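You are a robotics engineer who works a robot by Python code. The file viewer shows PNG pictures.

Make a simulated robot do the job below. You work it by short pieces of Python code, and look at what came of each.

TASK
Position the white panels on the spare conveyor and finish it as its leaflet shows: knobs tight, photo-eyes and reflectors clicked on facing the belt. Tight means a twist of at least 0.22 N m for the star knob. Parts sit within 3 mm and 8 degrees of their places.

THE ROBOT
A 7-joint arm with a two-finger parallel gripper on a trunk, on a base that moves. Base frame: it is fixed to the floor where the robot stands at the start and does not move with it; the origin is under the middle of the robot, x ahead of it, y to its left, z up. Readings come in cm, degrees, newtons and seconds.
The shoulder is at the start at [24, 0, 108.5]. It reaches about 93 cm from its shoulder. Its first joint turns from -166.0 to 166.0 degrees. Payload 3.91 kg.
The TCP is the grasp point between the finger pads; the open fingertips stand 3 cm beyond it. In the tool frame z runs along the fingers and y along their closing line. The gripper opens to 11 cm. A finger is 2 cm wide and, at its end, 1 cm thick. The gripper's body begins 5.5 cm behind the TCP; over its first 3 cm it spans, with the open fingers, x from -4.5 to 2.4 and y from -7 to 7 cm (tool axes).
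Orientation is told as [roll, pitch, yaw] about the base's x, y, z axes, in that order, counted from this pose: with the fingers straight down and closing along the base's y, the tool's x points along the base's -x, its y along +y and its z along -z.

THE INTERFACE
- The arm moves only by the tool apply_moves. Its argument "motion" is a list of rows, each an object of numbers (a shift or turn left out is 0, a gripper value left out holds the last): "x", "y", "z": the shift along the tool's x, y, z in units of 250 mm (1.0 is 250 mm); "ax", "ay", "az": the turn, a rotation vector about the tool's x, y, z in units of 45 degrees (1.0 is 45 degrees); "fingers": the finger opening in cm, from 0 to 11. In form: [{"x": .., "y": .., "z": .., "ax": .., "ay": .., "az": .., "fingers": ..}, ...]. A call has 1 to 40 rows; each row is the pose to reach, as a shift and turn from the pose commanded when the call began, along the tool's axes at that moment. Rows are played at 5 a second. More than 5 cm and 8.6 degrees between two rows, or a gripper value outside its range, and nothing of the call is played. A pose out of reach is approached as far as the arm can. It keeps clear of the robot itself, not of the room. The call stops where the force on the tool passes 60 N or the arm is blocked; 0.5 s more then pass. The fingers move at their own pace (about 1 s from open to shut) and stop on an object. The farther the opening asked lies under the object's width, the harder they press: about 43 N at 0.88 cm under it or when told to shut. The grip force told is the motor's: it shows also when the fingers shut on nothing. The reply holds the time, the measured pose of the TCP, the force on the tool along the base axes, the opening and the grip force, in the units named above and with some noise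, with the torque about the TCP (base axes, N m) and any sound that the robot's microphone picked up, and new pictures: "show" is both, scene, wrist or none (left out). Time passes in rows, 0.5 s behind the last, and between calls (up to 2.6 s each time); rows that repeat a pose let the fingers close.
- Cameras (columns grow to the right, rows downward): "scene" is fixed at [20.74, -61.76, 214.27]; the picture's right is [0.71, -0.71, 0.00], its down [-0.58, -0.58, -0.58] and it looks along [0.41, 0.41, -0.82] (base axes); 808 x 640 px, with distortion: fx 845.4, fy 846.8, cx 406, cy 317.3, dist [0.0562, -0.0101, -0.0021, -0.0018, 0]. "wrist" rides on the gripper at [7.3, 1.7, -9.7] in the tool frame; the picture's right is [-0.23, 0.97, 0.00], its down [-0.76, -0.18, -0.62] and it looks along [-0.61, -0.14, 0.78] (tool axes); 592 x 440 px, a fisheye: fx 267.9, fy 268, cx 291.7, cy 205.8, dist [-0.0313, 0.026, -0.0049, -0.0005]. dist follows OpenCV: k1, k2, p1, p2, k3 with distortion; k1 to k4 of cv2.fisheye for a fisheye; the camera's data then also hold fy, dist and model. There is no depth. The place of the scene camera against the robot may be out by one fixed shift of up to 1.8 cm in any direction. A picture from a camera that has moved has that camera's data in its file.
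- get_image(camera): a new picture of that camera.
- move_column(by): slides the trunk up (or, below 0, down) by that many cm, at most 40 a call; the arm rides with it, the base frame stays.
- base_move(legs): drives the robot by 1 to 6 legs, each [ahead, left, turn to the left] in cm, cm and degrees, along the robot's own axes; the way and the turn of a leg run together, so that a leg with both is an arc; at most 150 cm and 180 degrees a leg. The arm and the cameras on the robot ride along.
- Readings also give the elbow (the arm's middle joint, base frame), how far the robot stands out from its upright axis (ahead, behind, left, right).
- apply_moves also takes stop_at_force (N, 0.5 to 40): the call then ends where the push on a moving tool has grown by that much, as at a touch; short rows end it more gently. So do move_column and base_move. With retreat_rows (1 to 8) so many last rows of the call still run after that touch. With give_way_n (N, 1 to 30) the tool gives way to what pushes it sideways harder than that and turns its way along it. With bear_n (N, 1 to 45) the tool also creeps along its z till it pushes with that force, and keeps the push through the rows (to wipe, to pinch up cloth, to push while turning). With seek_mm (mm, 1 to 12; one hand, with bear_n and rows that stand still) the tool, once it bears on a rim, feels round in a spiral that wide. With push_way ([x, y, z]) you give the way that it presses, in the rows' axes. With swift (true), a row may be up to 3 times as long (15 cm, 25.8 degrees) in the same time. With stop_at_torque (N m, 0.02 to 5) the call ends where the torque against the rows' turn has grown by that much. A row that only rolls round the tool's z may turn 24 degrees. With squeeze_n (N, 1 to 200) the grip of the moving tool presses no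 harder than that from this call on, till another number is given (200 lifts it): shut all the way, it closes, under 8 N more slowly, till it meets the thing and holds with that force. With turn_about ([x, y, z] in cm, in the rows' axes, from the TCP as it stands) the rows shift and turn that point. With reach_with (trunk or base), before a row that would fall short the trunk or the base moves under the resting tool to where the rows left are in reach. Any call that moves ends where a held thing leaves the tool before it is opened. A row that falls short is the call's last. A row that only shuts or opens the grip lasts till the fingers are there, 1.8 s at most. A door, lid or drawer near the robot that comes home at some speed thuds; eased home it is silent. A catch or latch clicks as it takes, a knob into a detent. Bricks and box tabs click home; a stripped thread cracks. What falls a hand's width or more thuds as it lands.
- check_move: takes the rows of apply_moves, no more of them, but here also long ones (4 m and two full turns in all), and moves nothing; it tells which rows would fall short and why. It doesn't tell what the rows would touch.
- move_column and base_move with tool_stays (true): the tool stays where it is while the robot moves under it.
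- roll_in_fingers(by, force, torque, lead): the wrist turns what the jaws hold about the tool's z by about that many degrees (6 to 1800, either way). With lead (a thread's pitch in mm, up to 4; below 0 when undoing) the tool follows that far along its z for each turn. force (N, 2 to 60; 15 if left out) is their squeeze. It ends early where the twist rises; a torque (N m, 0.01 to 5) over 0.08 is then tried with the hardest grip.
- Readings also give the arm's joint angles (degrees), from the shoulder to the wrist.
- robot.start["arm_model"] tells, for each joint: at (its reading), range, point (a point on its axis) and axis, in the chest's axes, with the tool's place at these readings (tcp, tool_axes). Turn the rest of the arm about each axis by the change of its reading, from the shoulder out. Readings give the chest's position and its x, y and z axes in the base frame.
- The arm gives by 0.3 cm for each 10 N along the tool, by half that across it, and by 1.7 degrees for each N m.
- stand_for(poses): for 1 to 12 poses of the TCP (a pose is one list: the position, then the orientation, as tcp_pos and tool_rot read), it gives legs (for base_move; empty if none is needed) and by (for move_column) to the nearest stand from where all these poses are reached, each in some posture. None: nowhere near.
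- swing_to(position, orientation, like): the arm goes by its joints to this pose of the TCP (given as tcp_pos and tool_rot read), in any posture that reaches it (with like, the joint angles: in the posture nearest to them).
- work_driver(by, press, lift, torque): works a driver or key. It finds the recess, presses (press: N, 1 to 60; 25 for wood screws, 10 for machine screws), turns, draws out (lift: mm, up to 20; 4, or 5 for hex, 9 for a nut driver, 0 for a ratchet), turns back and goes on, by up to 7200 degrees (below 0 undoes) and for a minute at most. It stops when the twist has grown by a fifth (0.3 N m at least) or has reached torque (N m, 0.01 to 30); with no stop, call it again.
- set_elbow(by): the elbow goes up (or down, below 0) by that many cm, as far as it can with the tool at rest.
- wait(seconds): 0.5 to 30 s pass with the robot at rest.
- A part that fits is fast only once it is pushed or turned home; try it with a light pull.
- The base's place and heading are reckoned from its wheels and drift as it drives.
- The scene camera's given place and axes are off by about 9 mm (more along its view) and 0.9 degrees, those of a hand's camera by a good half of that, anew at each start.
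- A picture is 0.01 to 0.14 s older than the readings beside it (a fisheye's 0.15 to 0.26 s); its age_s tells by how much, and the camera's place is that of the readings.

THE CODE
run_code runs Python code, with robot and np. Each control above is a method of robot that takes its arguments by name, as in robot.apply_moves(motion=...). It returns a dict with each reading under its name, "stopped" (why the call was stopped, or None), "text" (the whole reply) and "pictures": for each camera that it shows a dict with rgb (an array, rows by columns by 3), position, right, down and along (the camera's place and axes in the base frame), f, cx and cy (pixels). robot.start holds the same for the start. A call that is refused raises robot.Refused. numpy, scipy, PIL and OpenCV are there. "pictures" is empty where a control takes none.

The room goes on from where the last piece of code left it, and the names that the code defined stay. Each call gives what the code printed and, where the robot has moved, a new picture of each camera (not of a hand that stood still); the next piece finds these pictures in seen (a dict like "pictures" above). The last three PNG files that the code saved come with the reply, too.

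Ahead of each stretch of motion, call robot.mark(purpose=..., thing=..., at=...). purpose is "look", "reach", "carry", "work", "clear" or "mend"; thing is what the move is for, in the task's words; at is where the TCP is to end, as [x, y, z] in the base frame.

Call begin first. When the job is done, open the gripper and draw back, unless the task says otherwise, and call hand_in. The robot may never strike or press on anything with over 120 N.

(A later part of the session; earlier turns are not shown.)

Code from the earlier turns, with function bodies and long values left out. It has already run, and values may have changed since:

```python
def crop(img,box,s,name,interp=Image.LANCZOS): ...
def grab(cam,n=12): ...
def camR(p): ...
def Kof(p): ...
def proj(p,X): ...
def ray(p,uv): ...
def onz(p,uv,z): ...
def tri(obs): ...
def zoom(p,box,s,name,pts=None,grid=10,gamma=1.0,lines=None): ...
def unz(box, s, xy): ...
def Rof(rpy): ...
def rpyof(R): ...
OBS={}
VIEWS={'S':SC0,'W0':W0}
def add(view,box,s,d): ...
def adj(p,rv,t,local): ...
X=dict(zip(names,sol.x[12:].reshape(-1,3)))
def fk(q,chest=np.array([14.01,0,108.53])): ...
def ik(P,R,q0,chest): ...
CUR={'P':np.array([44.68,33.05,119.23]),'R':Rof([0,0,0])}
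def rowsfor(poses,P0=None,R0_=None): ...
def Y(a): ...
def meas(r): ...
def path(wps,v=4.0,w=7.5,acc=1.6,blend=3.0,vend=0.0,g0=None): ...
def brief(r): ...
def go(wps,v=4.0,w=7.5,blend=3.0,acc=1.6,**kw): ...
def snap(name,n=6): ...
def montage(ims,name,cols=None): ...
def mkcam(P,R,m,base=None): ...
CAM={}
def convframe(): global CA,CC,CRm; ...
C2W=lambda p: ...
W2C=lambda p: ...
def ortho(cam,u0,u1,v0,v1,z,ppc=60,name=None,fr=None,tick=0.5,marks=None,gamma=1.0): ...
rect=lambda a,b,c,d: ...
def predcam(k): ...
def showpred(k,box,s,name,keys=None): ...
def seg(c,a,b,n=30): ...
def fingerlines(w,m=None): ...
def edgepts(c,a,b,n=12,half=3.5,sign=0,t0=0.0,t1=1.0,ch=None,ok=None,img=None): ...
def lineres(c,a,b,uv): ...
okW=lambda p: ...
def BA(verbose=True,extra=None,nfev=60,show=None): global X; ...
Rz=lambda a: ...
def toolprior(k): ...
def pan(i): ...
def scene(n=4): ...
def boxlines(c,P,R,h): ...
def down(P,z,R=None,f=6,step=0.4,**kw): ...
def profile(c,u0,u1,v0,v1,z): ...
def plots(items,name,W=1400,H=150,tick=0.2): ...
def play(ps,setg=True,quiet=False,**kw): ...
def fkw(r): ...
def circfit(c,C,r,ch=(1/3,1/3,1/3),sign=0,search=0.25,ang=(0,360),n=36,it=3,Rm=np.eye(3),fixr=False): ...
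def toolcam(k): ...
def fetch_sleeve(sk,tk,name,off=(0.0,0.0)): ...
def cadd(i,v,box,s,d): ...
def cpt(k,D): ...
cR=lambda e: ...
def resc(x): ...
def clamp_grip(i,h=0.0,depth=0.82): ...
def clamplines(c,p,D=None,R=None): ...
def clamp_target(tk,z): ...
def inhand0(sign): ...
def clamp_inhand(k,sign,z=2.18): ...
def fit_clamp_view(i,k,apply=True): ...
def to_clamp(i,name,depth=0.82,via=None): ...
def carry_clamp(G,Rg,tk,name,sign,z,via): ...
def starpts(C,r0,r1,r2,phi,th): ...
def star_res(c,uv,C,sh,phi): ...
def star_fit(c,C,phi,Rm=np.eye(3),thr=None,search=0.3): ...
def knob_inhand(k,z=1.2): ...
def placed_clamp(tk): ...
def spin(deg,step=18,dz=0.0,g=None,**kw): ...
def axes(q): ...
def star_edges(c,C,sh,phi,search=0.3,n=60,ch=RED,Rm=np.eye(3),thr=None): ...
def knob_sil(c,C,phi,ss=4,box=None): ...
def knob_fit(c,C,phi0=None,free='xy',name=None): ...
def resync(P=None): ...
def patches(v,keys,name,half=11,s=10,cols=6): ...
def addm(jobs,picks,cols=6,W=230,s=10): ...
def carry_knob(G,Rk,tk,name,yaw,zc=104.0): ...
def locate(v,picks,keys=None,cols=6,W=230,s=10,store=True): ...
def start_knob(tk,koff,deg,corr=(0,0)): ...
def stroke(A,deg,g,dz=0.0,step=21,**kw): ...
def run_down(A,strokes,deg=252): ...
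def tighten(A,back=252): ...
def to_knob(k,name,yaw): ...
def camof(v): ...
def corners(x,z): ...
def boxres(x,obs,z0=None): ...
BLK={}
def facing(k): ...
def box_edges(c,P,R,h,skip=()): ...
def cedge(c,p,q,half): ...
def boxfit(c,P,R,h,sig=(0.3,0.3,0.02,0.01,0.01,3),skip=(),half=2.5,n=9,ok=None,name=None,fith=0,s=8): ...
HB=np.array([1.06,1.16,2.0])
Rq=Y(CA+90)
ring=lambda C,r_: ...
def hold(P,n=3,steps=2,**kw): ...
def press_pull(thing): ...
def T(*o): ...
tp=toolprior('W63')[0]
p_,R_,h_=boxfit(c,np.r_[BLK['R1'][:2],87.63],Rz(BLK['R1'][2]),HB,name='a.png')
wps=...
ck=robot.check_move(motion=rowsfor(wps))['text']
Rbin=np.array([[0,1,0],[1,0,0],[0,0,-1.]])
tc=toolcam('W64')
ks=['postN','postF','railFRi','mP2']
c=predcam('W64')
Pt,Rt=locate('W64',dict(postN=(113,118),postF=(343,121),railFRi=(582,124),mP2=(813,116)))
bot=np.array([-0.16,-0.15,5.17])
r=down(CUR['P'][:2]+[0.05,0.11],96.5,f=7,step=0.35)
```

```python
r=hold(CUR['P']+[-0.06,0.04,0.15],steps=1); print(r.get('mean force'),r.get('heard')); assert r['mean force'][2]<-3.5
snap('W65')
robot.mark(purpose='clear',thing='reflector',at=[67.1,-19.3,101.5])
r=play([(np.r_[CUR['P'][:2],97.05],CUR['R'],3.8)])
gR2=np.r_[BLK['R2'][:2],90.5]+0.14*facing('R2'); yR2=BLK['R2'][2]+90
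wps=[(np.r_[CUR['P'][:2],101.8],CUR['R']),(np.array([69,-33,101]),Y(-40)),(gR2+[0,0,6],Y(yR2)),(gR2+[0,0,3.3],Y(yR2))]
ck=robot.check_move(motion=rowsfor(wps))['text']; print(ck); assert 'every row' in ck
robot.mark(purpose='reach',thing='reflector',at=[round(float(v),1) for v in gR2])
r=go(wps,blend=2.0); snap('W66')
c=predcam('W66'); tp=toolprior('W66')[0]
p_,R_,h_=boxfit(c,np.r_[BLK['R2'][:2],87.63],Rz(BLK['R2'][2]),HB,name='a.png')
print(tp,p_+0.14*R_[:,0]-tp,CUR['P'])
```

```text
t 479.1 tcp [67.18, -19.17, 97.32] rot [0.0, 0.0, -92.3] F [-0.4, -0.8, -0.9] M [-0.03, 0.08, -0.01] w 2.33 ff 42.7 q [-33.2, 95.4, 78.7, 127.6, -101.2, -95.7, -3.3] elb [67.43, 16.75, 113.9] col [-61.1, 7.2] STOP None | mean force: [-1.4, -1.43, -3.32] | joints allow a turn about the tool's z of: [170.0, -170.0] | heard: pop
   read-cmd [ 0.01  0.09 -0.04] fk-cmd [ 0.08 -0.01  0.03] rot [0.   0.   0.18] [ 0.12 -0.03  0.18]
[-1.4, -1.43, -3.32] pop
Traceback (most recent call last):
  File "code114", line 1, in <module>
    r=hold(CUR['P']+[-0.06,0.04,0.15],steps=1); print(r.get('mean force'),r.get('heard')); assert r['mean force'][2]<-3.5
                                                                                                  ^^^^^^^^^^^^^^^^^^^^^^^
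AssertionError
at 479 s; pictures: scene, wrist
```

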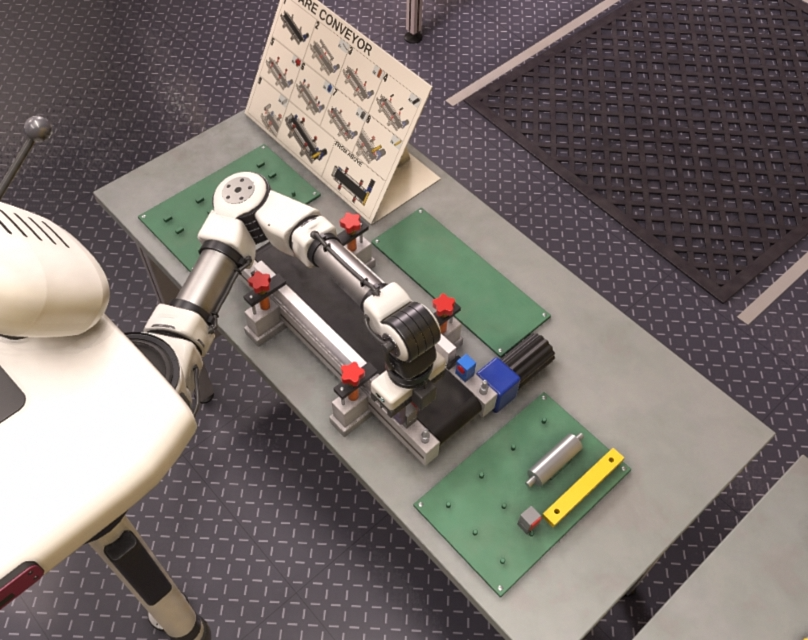

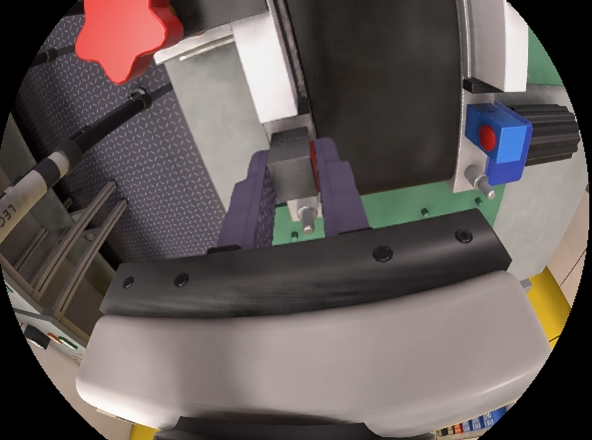

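```python
robot.mark(purpose='mend',thing='reflector',at=[67.2,-19.3,97.0])
r=go([(np.array([67.18,-19.32,99.2]),CUR['R'])],v=1.2); snap('W65')
tc=toolcam('W65'); pin,Rin,_=boxfit(tc,np.array([-0.17,-0.15,3.17]),Rbin,HB,sig=(0.3,0.05,0.05,0.2,0.3,0.5),half=2,name='a.png')
ks=['postN','postF','railFRi','mP2']
montage(patches('W65',ks,None),'m.png',6)
c=predcam('W65');zoom(c,(258,80,326,145),14,'b.png',lines=[proj(c,ring(np.r_[X['pegNR'][:2],91.8],0.38))],gamma=1.0)
```

```text
t 480.0 tcp [67.0, -19.29, 99.1] rot [0.1, 0.1, -92.2] F [0.1, 0.1, -0.4] M [0.02, -0.01, -0.01] w 2.33 ff 42.7 q [-32.8, 96.6, 76.2, 126.8, -103.5, -97.2, -3.5] elb [67.13, 16.48, 114.4] col [-61.1, 7.2] STOP None | joints allow a turn about the tool's z of: [170.0, -170.0]
   read-cmd [-0.18  0.03 -0.1 ] fk-cmd [ 0.   -0.03  0.08] rot [ 0.1  -0.1   0.28] [ 0.23 -0.16  0.25]
boxfit [-0.12 -0.16  3.19] rot [ 0.03 -0.3   0.59] h [1.06 1.16 2.  ] n 81 med px 0.2458597238543954
at 480 s; pictures: scene, wrist, a.png, m.png, b.png
```

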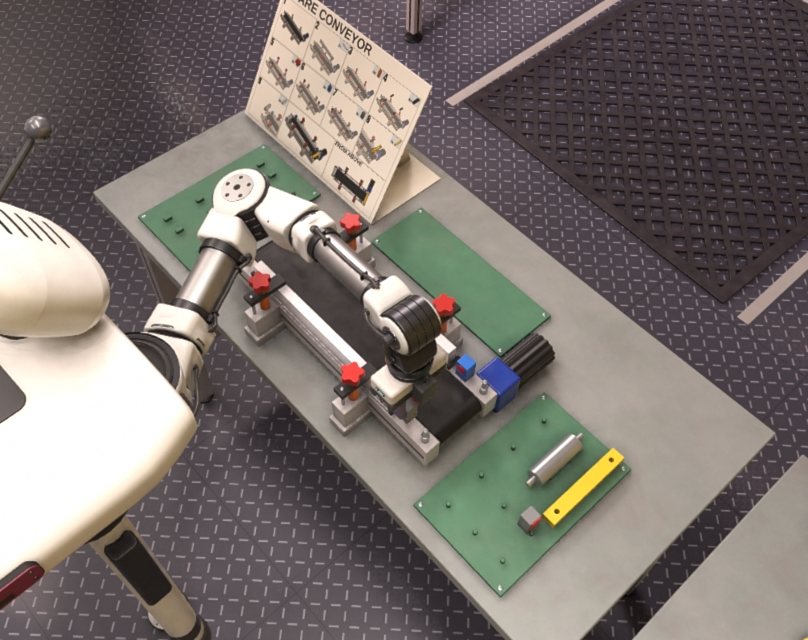

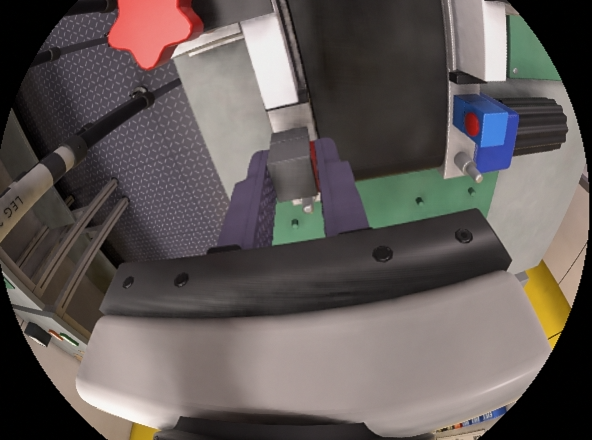

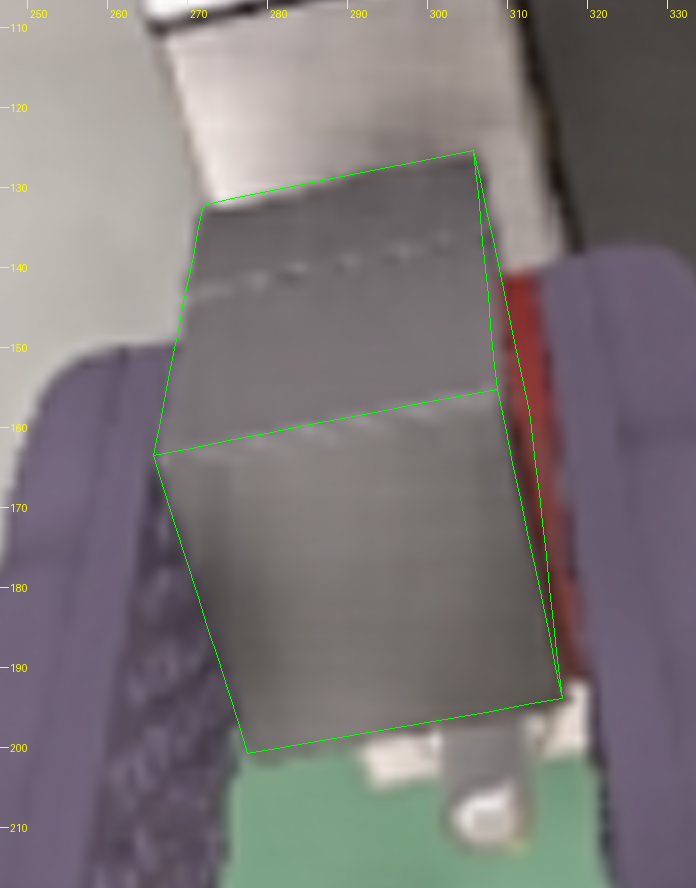

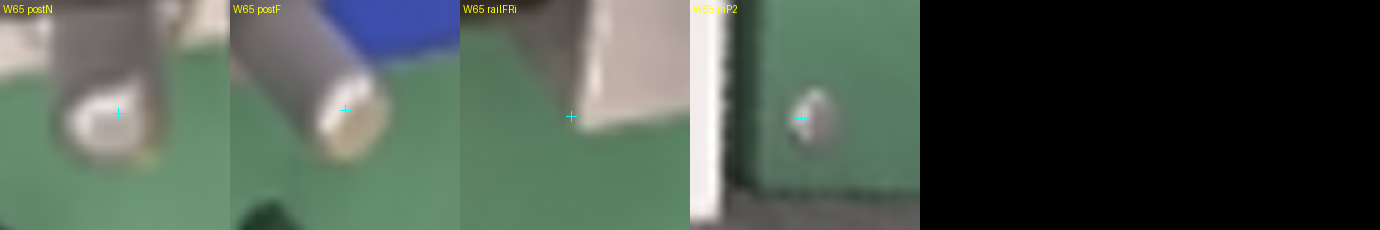

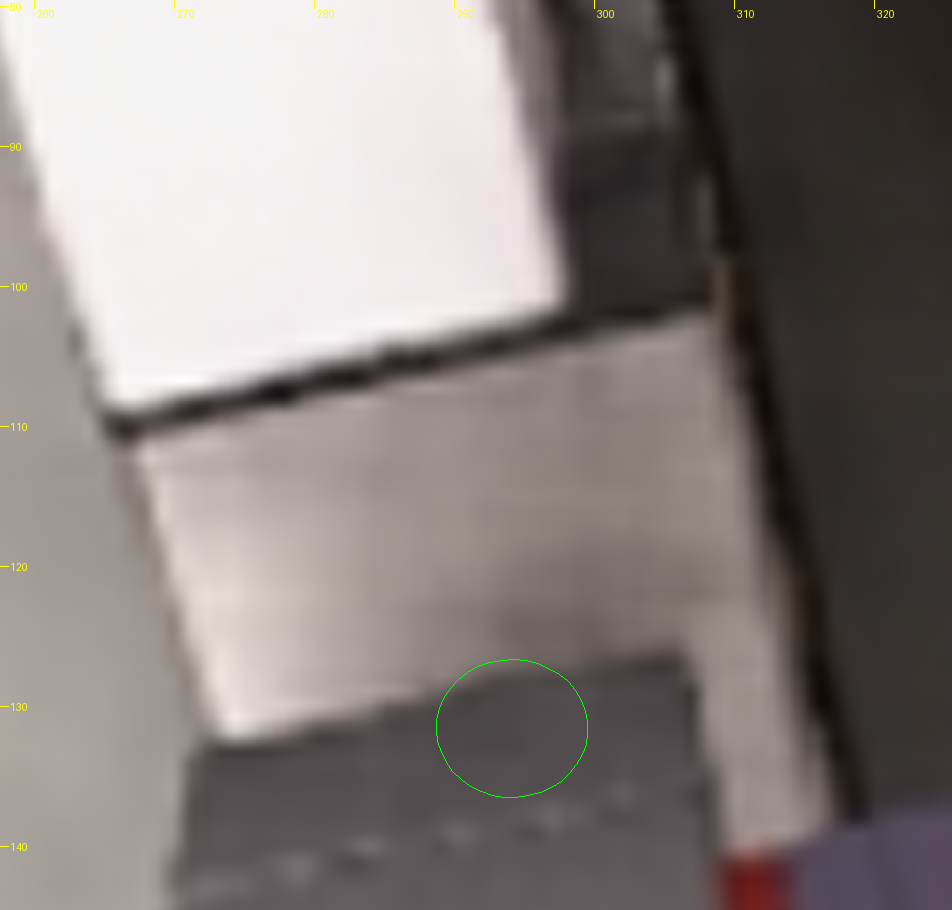

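```python
def press_pull(thing,pull=3.8,purpose='work'):
    z0=CUR['P'][2]; xy=CUR['P'][:2].copy()
    robot.mark(purpose=purpose,thing=thing,at=[round(float(xy[0]),1),round(float(xy[1]),1),round(float(z0),1)])
    r1=hold(np.r_[xy,z0-0.45],stop_at_force=20); z1=(meas(r1)[0][2]+fkw(r1)[0][2])/2
    F=np.array(r1['mean force']); xy2=xy+0.012*F[:2]
    r2=hold(np.r_[xy2,CUR['P'][2]+(F[2]+pull)/23.5],steps=3); z2=(meas(r2)[0][2]+fkw(r2)[0][2])/2
    print('press',r1.get('mean force'),z1,r1.get('heard'),'pull',r2.get('mean force'),z2,r2.get('heard')); return z1,r1,r2
r=down(CUR['P'][:2]+[0.02,0.0],96.5,f=7,step=0.35); print(r.get('heard'))
if r.get('heard') and 'snap' in str(r.get('heard')): z1,r1,r2=press_pull('reflector')
```

```text
t 482.3 tcp [67.1, -19.23, 97.13] rot [0.0, 0.4, -92.2] F [-2.9, 2.3, -0.1] M [0.05, -0.04, 0.01] w 2.33 ff 43.3 q [-32.9, 94.8, 79.0, 127.6, -100.6, -96.2, -3.6] elb [67.24, 16.27, 113.0] col [-61.0, 7.2] STOP stopped in row 8: the force on the tool changed by as much as was asked; the commanded pose now lies on the row's line, as far along as the tool got | joints allow a turn about the tool's z of: [170.0, -170.0] | heard: snap | stopped in row 8: the force on the tool changed by as much as was asked; the commanded pose now lies on the row's line, as far along as the tool got
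   read-cmd [-0.1   0.09  0.05] fk-cmd [ 0.04  0.04 -0.05] rot [ 0.4  -0.02  0.28] [ 0.48 -0.01  0.27]
snap
t 483.2 tcp [67.1, -19.22, 97.13] rot [0.0, 0.4, -92.2] F [-1.0, 2.7, 14.0] M [0.1, 0.05, -0.02] w 2.33 ff 43.0 q [-32.8, 94.6, 79.0, 127.5, -100.5, -96.2, -3.6] elb [67.13, 16.65, 113.17] col [-61.0, 7.2] STOP None | mean force: [-0.75, 2.45, 13.29] | joints allow a turn about the tool's z of: [170.0, -170.0]
   read-cmd [-0.1  0.1  0.5] fk-cmd [ 0.06 -0.05  0.4 ] rot [ 0.4  -0.02  0.28] [0.34 0.08 0.28]
t 484.3 tcp [67.1, -19.23, 97.13] rot [0.0, 0.4, -92.2] F [-1.6, 2.4, -4.2] M [0.06, 0.0, -0.01] w 2.33 ff 42.3 q [-32.9, 94.7, 78.8, 127.6, -100.6, -96.3, -3.6] elb [67.13, 16.65, 113.17] col [-61.0, 7.2] STOP None | mean force: [-1.5, 2.26, -4.3] | joints allow a turn about the tool's z of: [170.0, -170.0]
   read-cmd [-0.09  0.06 -0.23] fk-cmd [ 0.05 -0.01 -0.27] rot [ 0.4  -0.02  0.28] [ 0.36 -0.04  0.25]
press [-0.75, 2.45, 13.29] 97.08087041225703 None pull [-1.5, 2.26, -4.3] 97.10812239897959 None
at 484 s; pictures: scene, wrist
```

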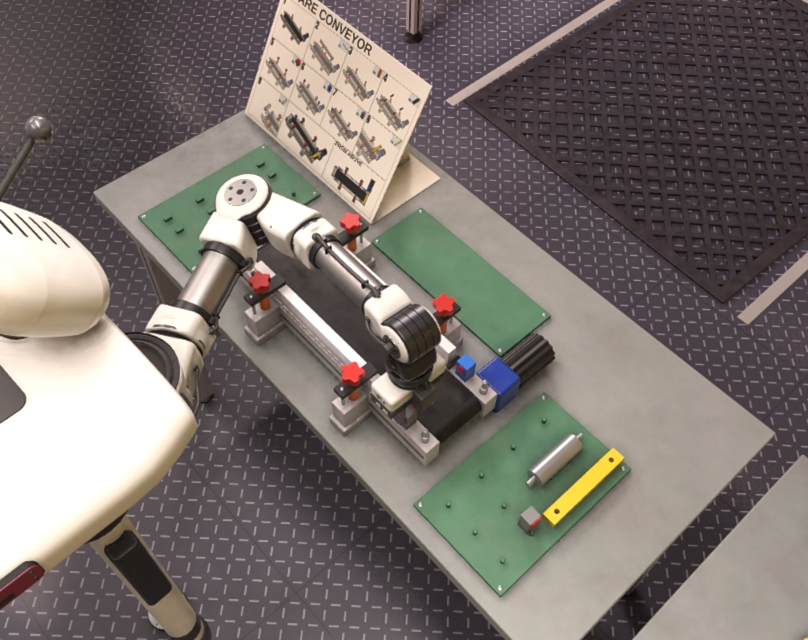

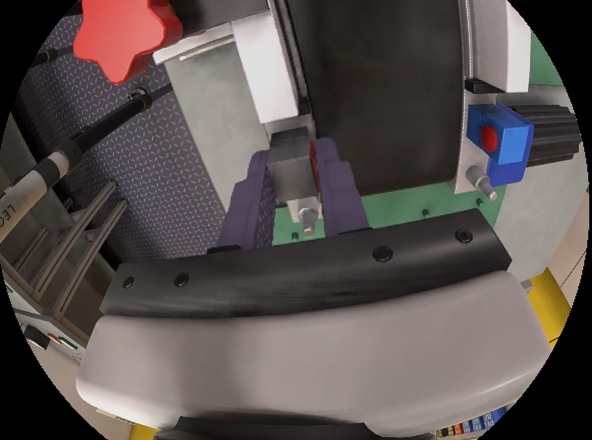

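```python
snap('W65b')
robot.mark(purpose='clear',thing='reflector',at=[67.1,-19.3,101.5])
r=play([(np.r_[CUR['P'][0]-0.02,CUR['P'][1]+0.03,97.15],CUR['R'],3.8)]); print(r.get('heard'))
gR2=np.r_[BLK['R2'][:2],90.5]+0.14*facing('R2'); yR2=BLK['R2'][2]+90
wps=[(np.r_[CUR['P'][:2],101.8],CUR['R']),(np.array([69,-33,101]),Y(-40)),(gR2+[0,0,6],Y(yR2)),(gR2+[0,0,3.3],Y(yR2))]
ck=robot.check_move(motion=rowsfor(wps))['text']; print(ck); assert 'every row' in ck
robot.mark(purpose='reach',thing='reflector',at=[round(float(v),1) for v in gR2])
r=go(wps,blend=2.0); snap('W66')
c=predcam('W66'); tp=toolprior('W66')[0]
p_,R_,h_=boxfit(c,np.r_[BLK['R2'][:2],87.63],Rz(BLK['R2'][2]),HB,name='a.png')
print(tp,p_+0.14*R_[:,0]-tp,CUR['P'])
```

```text
t 485.0 tcp [67.12, -19.19, 97.14] rot [0.0, -0.2, -92.3] F [-0.5, -0.4, 0.7] M [-0.01, 0.01, -0.02] w 3.81 ff 0.1 q [-33.2, 94.4, 78.7, 127.8, -100.4, -96.1, -3.5] elb [67.35, 16.5, 113.28] col [-61.0, 7.2] STOP None | joints allow a turn about the tool's z of: [170.0, -170.0]
   read-cmd [-0.05  0.07 -0.01] fk-cmd [ 0.08 -0.   -0.1 ] rot [-0.2   0.01  0.18] [-0.08 -0.04  0.27]
None
every row is in reach
t 488.8 tcp [70.33, -43.67, 93.78] rot [-0.1, 0.1, -5.1] F [0.8, 0.1, 0.2] M [0.0, 0.01, -0.03] w 3.81 ff 0.0 q [6.2, 100.8, 94.4, 89.7, -101.0, -85.6, -90.2] elb [70.4, -7.07, 116.23] col [-61.0, 7.2] STOP None | joints allow a turn about the tool's z of: [260.0, -90.0]
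   read-cmd [ 0.13 -0.12 -0.02] fk-cmd [ 0.16 -0.02  0.01] rot [-0.09  0.11 -0.07] [-0.13  0.16  0.04]
boxfit [ 70.25 -43.44  87.63] rot [-0.  -0.   0.4] h [1.06 1.16 2.  ] n 81 med px 0.11564325902740837
[ 70.27 -43.58  93.75] [-0.03 -0.   -6.12] [ 70.2  -43.55  93.8 ]
at 489 s; pictures: scene, wrist, a.png
```

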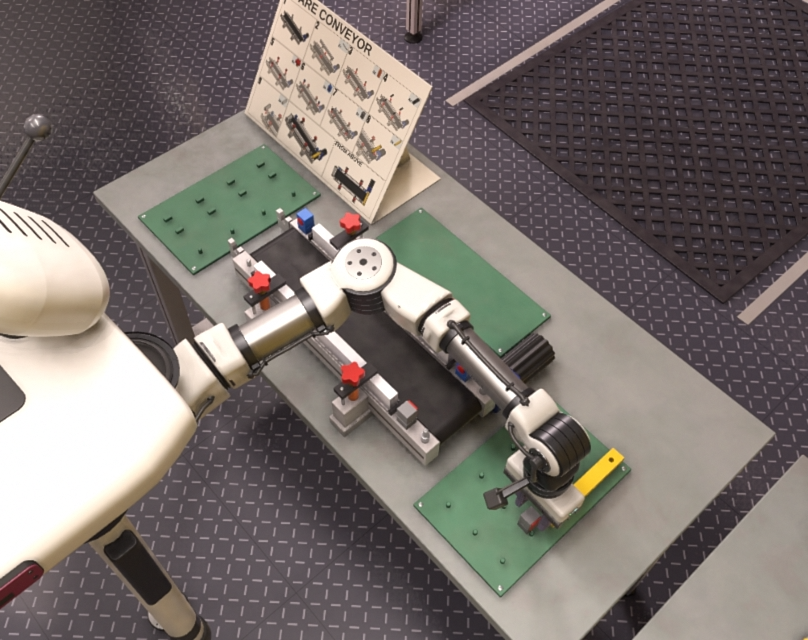

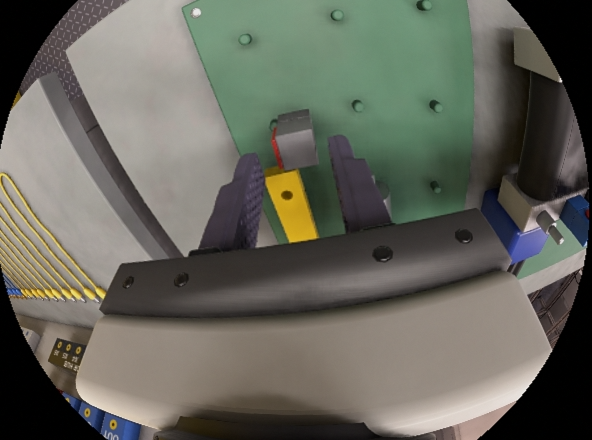

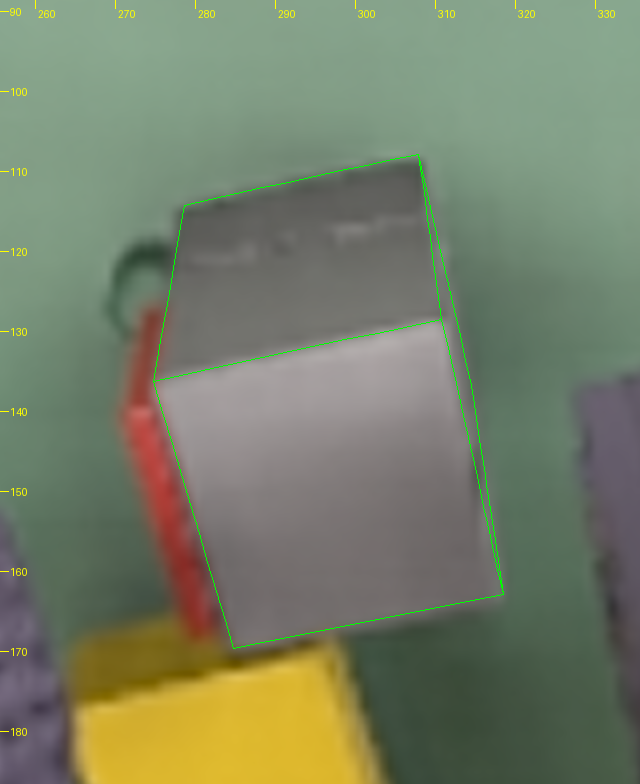

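```python
g=np.array([70.18,-43.55,90.5]); Rg=Y(-4.7)
r=go([(g+[0,0,2.2],Rg),(g,Rg)],v=1.6,blend=0.8)
r=play([(g,Rg,0.0)]); assert 2.15<r['grip_width']<2.55
zg=(meas(r)[0][2]+fkw(r)[0][2])/2
bo2=np.array([0,0.13,0]); tP=X['pegNL']-Rq@bo2
wps=[(np.r_[CUR['P'][:2],97.0],Y(-3)),(np.array([73,-28,103]),Y(15)),(np.array([74.5,8,103.2]),Y(62)),(np.r_[tP[:2],102.5],Rq),(np.r_[tP[:2],99.1],Rq)]
ck=robot.check_move(motion=rowsfor(wps))['text']; print(ck); assert 'every row' in ck
robot.mark(purpose='carry',thing='reflector',at=[round(tP[0],1),round(tP[1],1),96.7])
r=go(wps,blend=3.0); snap('W67')
c=predcam('W67'); print(toolprior('W67')[0],tP)
ks=[k for k in X if 0<proj(c,X[k])[0][0]<592 and 0<proj(c,X[k])[0][1]<260]
print([(k,proj(c,X[k])[0].round(0),sum(1 for o in OBS if o[1]==k)) for k in ks])
zoom(c,(60,0,460,270),3,'z.png',pts=proj(c,[X[k] for k in ks]),gamma=0.8,grid=50)
tc=toolcam('W67'); pin,Rin,_=boxfit(tc,np.array([0,0.13,zg-87.63]),Rbin,HB,sig=(0.3,0.05,0.04,0.2,0.3,0.5),half=2,name='a.png')
```

```text
t 489.9 tcp [70.16, -43.6, 90.25] rot [0.0, 0.1, -4.7] F [-0.5, -0.3, 0.2] M [-0.01, 0.01, -0.02] w 3.81 ff 0.0 q [6.4, 99.2, 97.2, 90.3, -99.3, -82.7, -91.1] elb [70.19, -7.71, 114.88] col [-61.0, 7.2] STOP None | joints allow a turn about the tool's z of: [260.0, -80.0]
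   read-cmd [-0.02 -0.05 -0.25] fk-cmd [ 0.11  0.01 -0.09] rot [0.01 0.1  0.  ] [-0.15  0.08  0.15]
t 490.7 tcp [70.17, -43.56, 90.26] rot [0.0, 0.1, -4.7] F [0.5, 0.8, 0.5] M [0.08, -0.02, -0.02] w 2.35 ff 42.9 q [6.4, 99.2, 97.2, 90.3, -99.3, -82.8, -91.1] elb [70.19, -7.71, 114.88] col [-61.0, 7.2] STOP None | mean force: [0.22, 0.89, 0.11] | joints allow a turn about the tool's z of: [260.0, -80.0]
   read-cmd [-0.01 -0.01 -0.24] fk-cmd [ 0.12  0.04 -0.09] rot [0.01 0.1  0.  ] [-0.05  0.07  0.15]
every row is in reach
t 495.8 tcp [68.8, 23.03, 98.87] rot [0.0, 0.1, 87.4] F [0.2, 0.2, 0.0] M [0.01, -0.01, 0.02] w 2.35 ff 42.7 q [-96.3, 99.4, 79.8, 120.6, -103.4, -93.6, -113.2] elb [35.05, 35.63, 116.25] col [-61.0, 7.2] STOP None | joints allow a turn about the tool's z of: [280.0, -60.0]
   read-cmd [-0.18  0.1  -0.23] fk-cmd [-0.04  0.1  -0.23] rot [-0.1   0.   -0.14] [-0.21 -0.19 -0.06]
[68.89 23.02 98.92] [68.98 22.93 93.18]
[('blkFL_or', array([45., 93.]), 5), ('blkNL_ol', array([375.,   4.]), 10), ('c1s', array([332., 259.]), 4), ('c2s', array([301., 252.]), 5), ('forkFi', array([174., 206.]), 6), ('forkFo', array([187., 228.]), 6), ('forkNi', array([295., 181.]), 7), ('forkNo', array([302., 208.]), 7), ('mL1', array([371., 189.]), 5), ('mL4', array([148., 229.]), 4), ('mP1', array([ 75., 118.]), 8), ('pegFL', array([136., 180.]), 5), ('pegNL', array([295., 138.]), 6), ('pinFL', array([ 17., 126.]), 5), ('pinFLb', array([ 57., 102.]), 3), ('railFLi', array([172., 198.]), 5), ('railFLo', array([148., 204.]), 6), ('railNLi', array([286., 173.]), 5), ('railNLo', array([324., 166.]), 6), ('sl1', array([351., 232.]), 3), ('sl2', array([280., 244.]), 4), ('sl3', array([217., 253.]), 4), ('sl4', array([166., 259.]), 4), ('studFL', array([ 20., 120.]), 4), ('studFLb', array([71.,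 92.]), 5), ('blkFL_ol', array([ 58., 121.]), 3), ('mP4', array([ 33., 148.]), 3), ('p1La', array([ 56., 155.]), 3), ('p1La0', array([ 73., 141.]), 2), ('p1Lb', array([ 49., 160.]), 3), ('p2La', array([ 37., 165.]), 2), ('p2La0', array([ 51., 155.]), 0), ('p2Lb', array([ 31., 169.]), 2)]
boxfit [-0.06  0.1   2.69] rot [0.02 0.25 0.27] h [1.06 1.16 2.  ] n 81 med px 0.19928412049781444
at 496 s; pictures: scene, wrist, z.png, a.png
```

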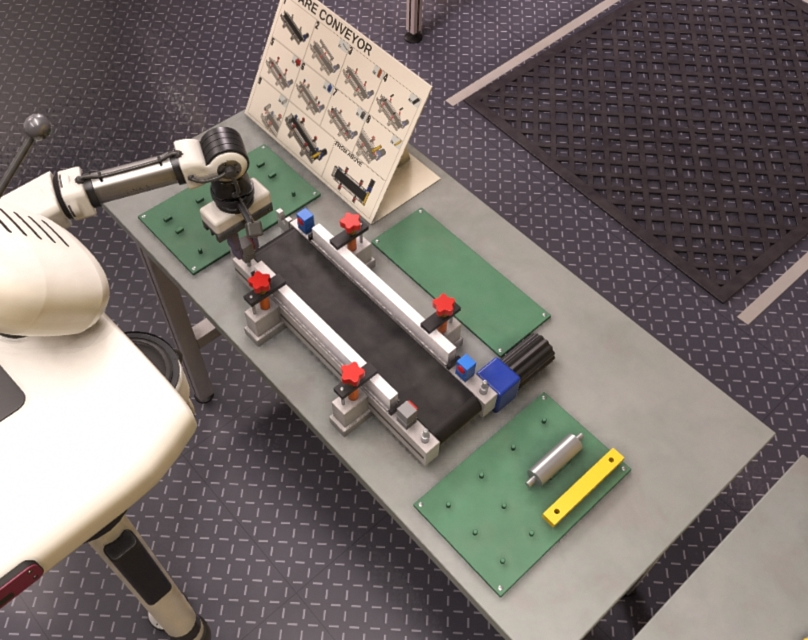

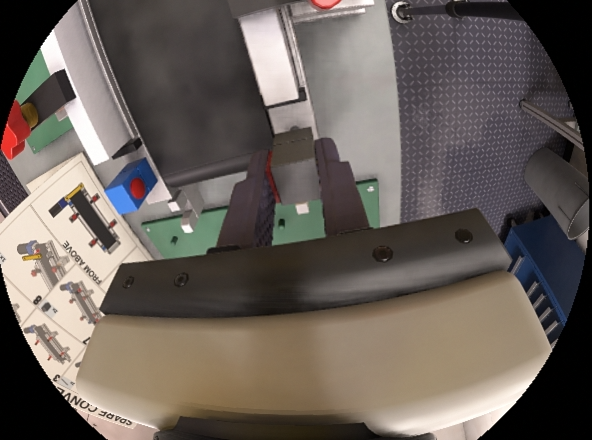

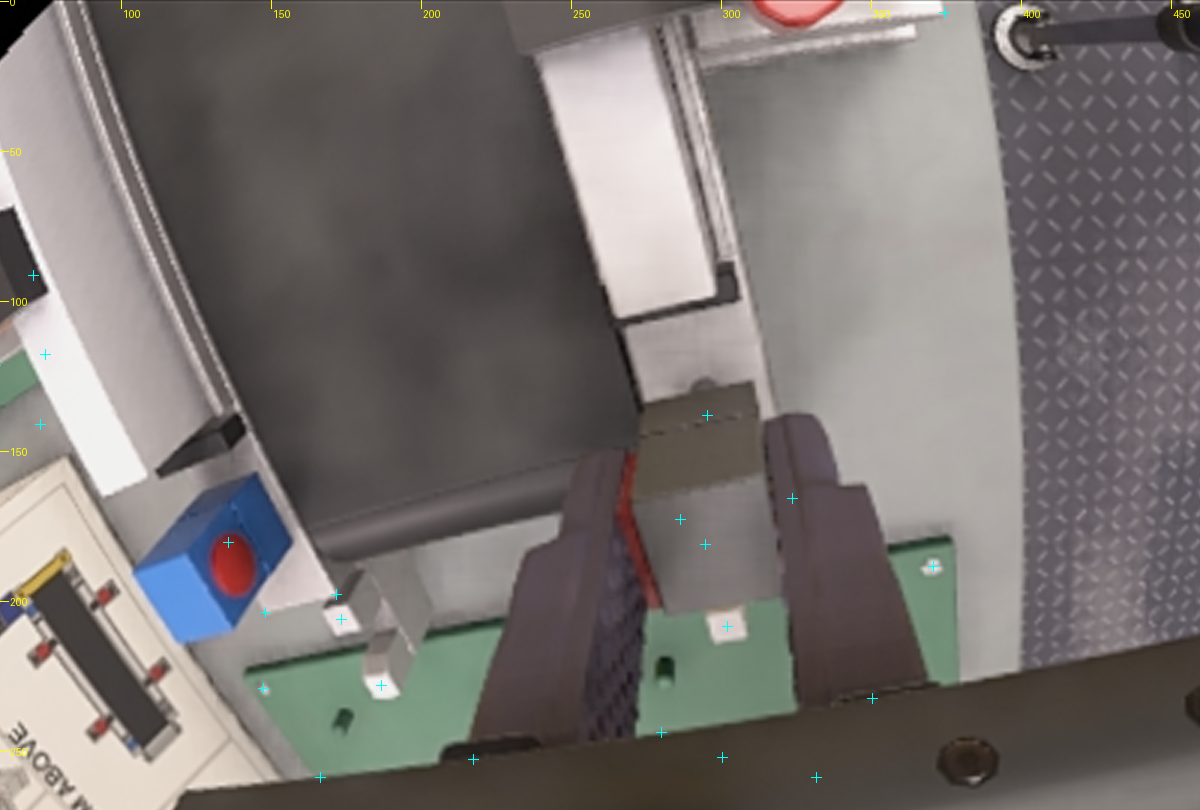

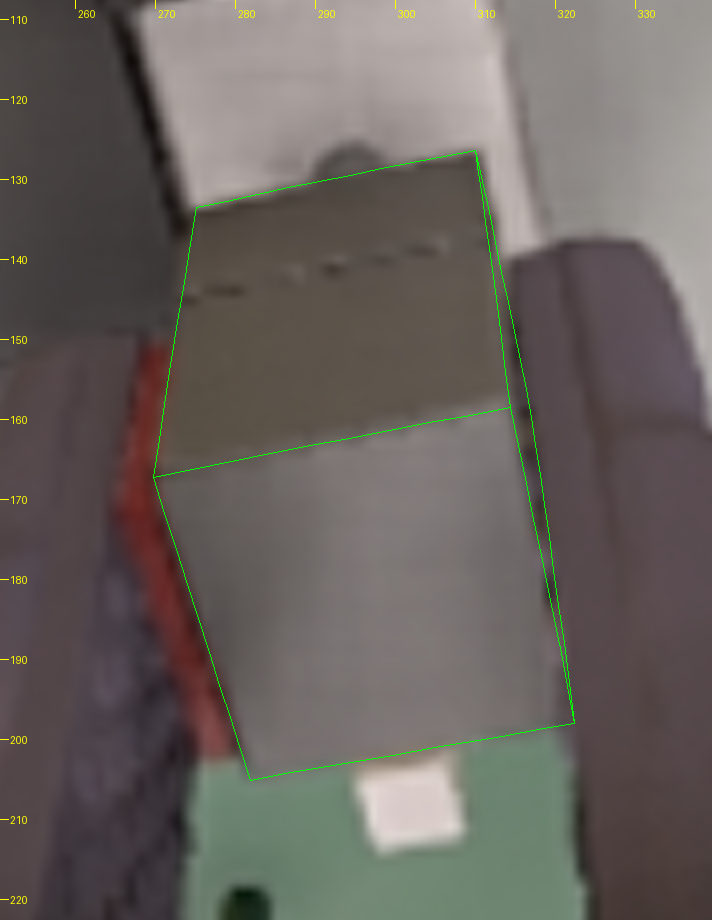

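```python
ks=['forkNo','forkFi','forkFo','railFLo','mL1','mL4']
montage(patches('W67',ks,None),'m.png',6)
c=predcam('W67');zoom(c,(258,80,326,145),14,'b.png',lines=[proj(c,ring(np.r_[X['pegNL'][:2],91.8],0.38))],gamma=1.0)
```

```text
at 496 s; pictures: m.png, b.png
```

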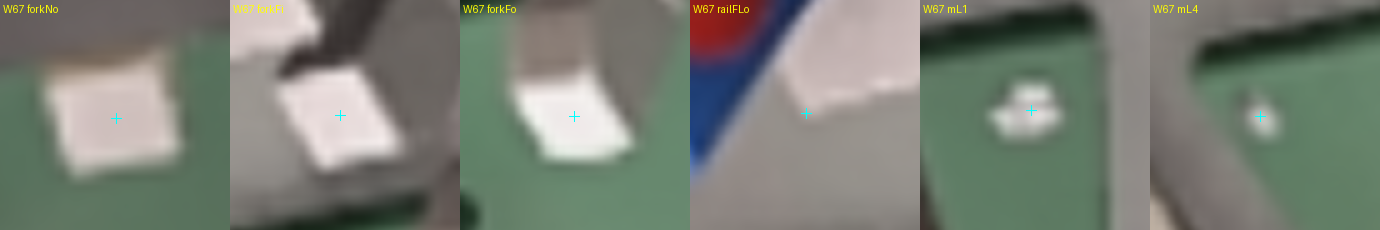

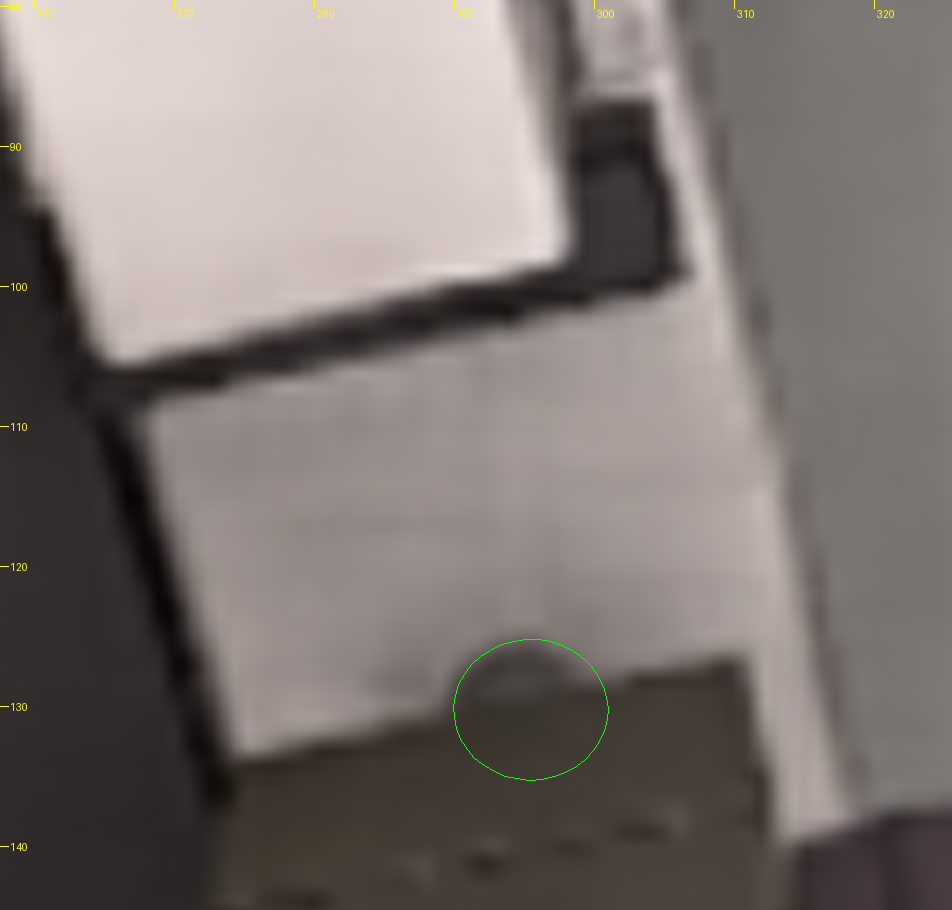

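```python
Pt,Rt=locate('W67',dict(forkNo=(114,121),forkFi=(340,116),forkFo=(572,119),railFLo=(806,118),mL1=(1028,112),mL4=(1260,117)))
bot=np.array([-0.05,0.115,4.68]); cor=(X['pegNL']-(Pt+Rt@bot))[:2]
print('block bottom',Pt+Rt@bot,'peg',X['pegNL'],'corr',cor,'cmd',CUR['P'])
assert np.abs(cor).max()<0.25
r=down(CUR['P'][:2]+cor*0.9,96.05,f=7,step=0.35); print(r.get('heard'))
if r.get('heard') and 'snap' in str(r.get('heard')): z1,r1,r2=press_pull('reflector',pull=3.5)
```

```text
located [68.86 23.   98.93] [-0.08  0.15 87.37] shift [ 0.01  0.01 -0.   -0.03 -0.02  0.01] rms px 0.09477345217582524
block bottom [68.75 23.04 94.25] peg [68.85 22.93 93.18] corr [ 0.1 -0.1] cmd [68.98 22.93 99.1 ]
t 498.0 tcp [68.99, 23.03, 96.5] rot [0.0, 0.0, 87.5] F [-2.4, 3.4, 0.5] M [0.01, 0.02, -0.01] w 2.35 ff 42.7 q [-96.0, 98.5, 82.8, 121.5, -101.0, -91.7, -113.8] elb [35.23, 35.92, 115.46] col [-61.1, 7.1] STOP stopped in row 9: the force on the tool changed by as much as was asked; the commanded pose now lies on the row's line, as far along as the tool got | joints allow a turn about the tool's z of: [280.0, -60.0] | heard: snap | stopped in row 9: the force on the tool changed by as much as was asked; the commanded pose now lies on the row's line, as far along as the tool got
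   read-cmd [-0.07  0.19 -0.02] fk-cmd [-0.04  0.04  0.02] rot [ 0.    0.   -0.04] [ 0.03  0.05 -0.06]
snap
t 499.0 tcp [68.98, 23.03, 96.5] rot [-0.1, 0.0, 87.5] F [-2.2, 2.7, 10.7] M [0.0, 0.07, -0.01] w 2.35 ff 42.5 q [-96.0, 98.4, 82.9, 121.4, -100.9, -91.7, -113.8] elb [35.21, 35.89, 115.34] col [-61.1, 7.1] STOP None | mean force: [-1.98, 2.98, 10.44] | joints allow a turn about the tool's z of: [280.0, -60.0]
   read-cmd [-0.08  0.19  0.43] fk-cmd [-0.02  0.11  0.4 ] rot [-0.   -0.1  -0.04] [-0.    0.08  0.06]
t 500.1 tcp [68.99, 23.03, 96.5] rot [0.0, 0.0, 87.5] F [-2.5, 2.7, -1.7] M [0.04, 0.0, 0.0] w 2.35 ff 43.2 q [-96.0, 98.4, 82.7, 121.5, -101.0, -91.8, -113.8] elb [35.21, 35.89, 115.34] col [-61.1, 7.1] STOP None | mean force: [-2.2, 2.54, -1.66] | joints allow a turn about the tool's z of: [280.0, -60.0]
   read-cmd [-0.05  0.16 -0.16] fk-cmd [-0.02 -0.01 -0.1 ] rot [ 0.    0.   -0.04] [-0.02  0.03 -0.07]
press [-1.98, 2.98, 10.44] 96.48387818074428 None pull [-2.2, 2.54, -1.66] 96.52982918307414 None
at 500 s; pictures: scene, wrist
```

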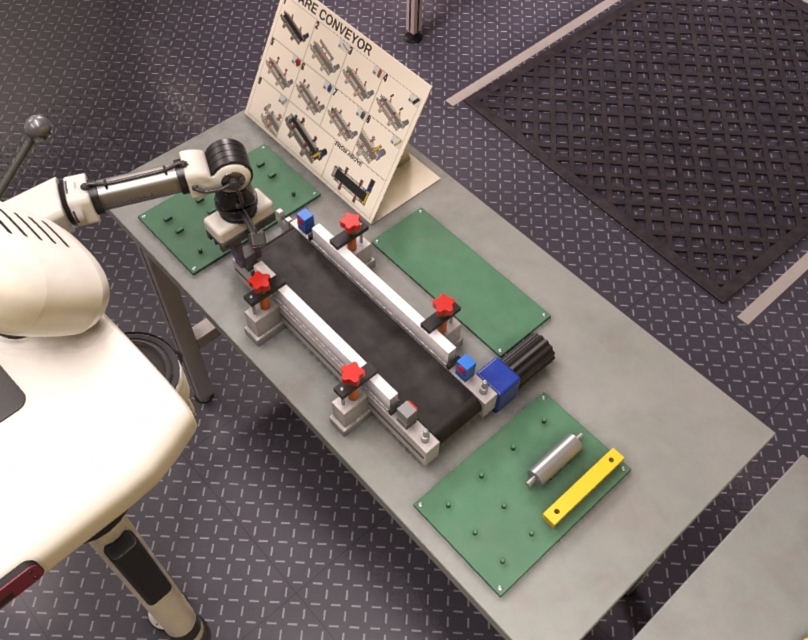

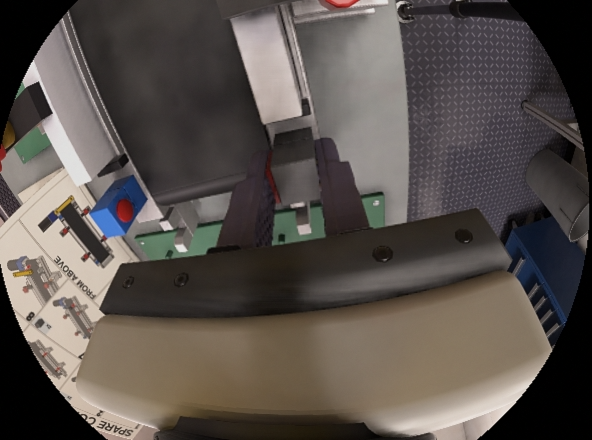

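```python
r=hold(CUR['P']+[0,0,0.09],steps=1); print(r.get('mean force'),r.get('heard'))
snap('W68')
s=scene(12)
zoom(s,(250,0,440,220),5,'a.png',gamma=1.0)
zoom(VIEWS['W57'],(0,130,230,400),4,'b.png')
c=camof('W67'); zoom(c,(150,170,220,245),13,'c.png',gamma=0.8)
```

```text
t 500.8 tcp [68.99, 23.03, 96.5] rot [0.0, 0.0, 87.5] F [-2.1, 3.5, -4.6] M [0.05, 0.02, -0.06] w 2.35 ff 42.9 q [-96.0, 98.4, 82.7, 121.5, -101.0, -91.8, -113.8] elb [35.21, 35.89, 115.34] col [-61.1, 7.1] STOP None | mean force: [-2.32, 2.41, -4.18] | joints allow a turn about the tool's z of: [280.0, -60.0]
   read-cmd [-0.05  0.16 -0.25] fk-cmd [-0.02 -0.01 -0.19] rot [ 0.    0.   -0.04] [-0.02  0.03 -0.07]
[-2.32, 2.41, -4.18] None
at 501 s; pictures: scene, wrist, a.png, b.png, c.png
```

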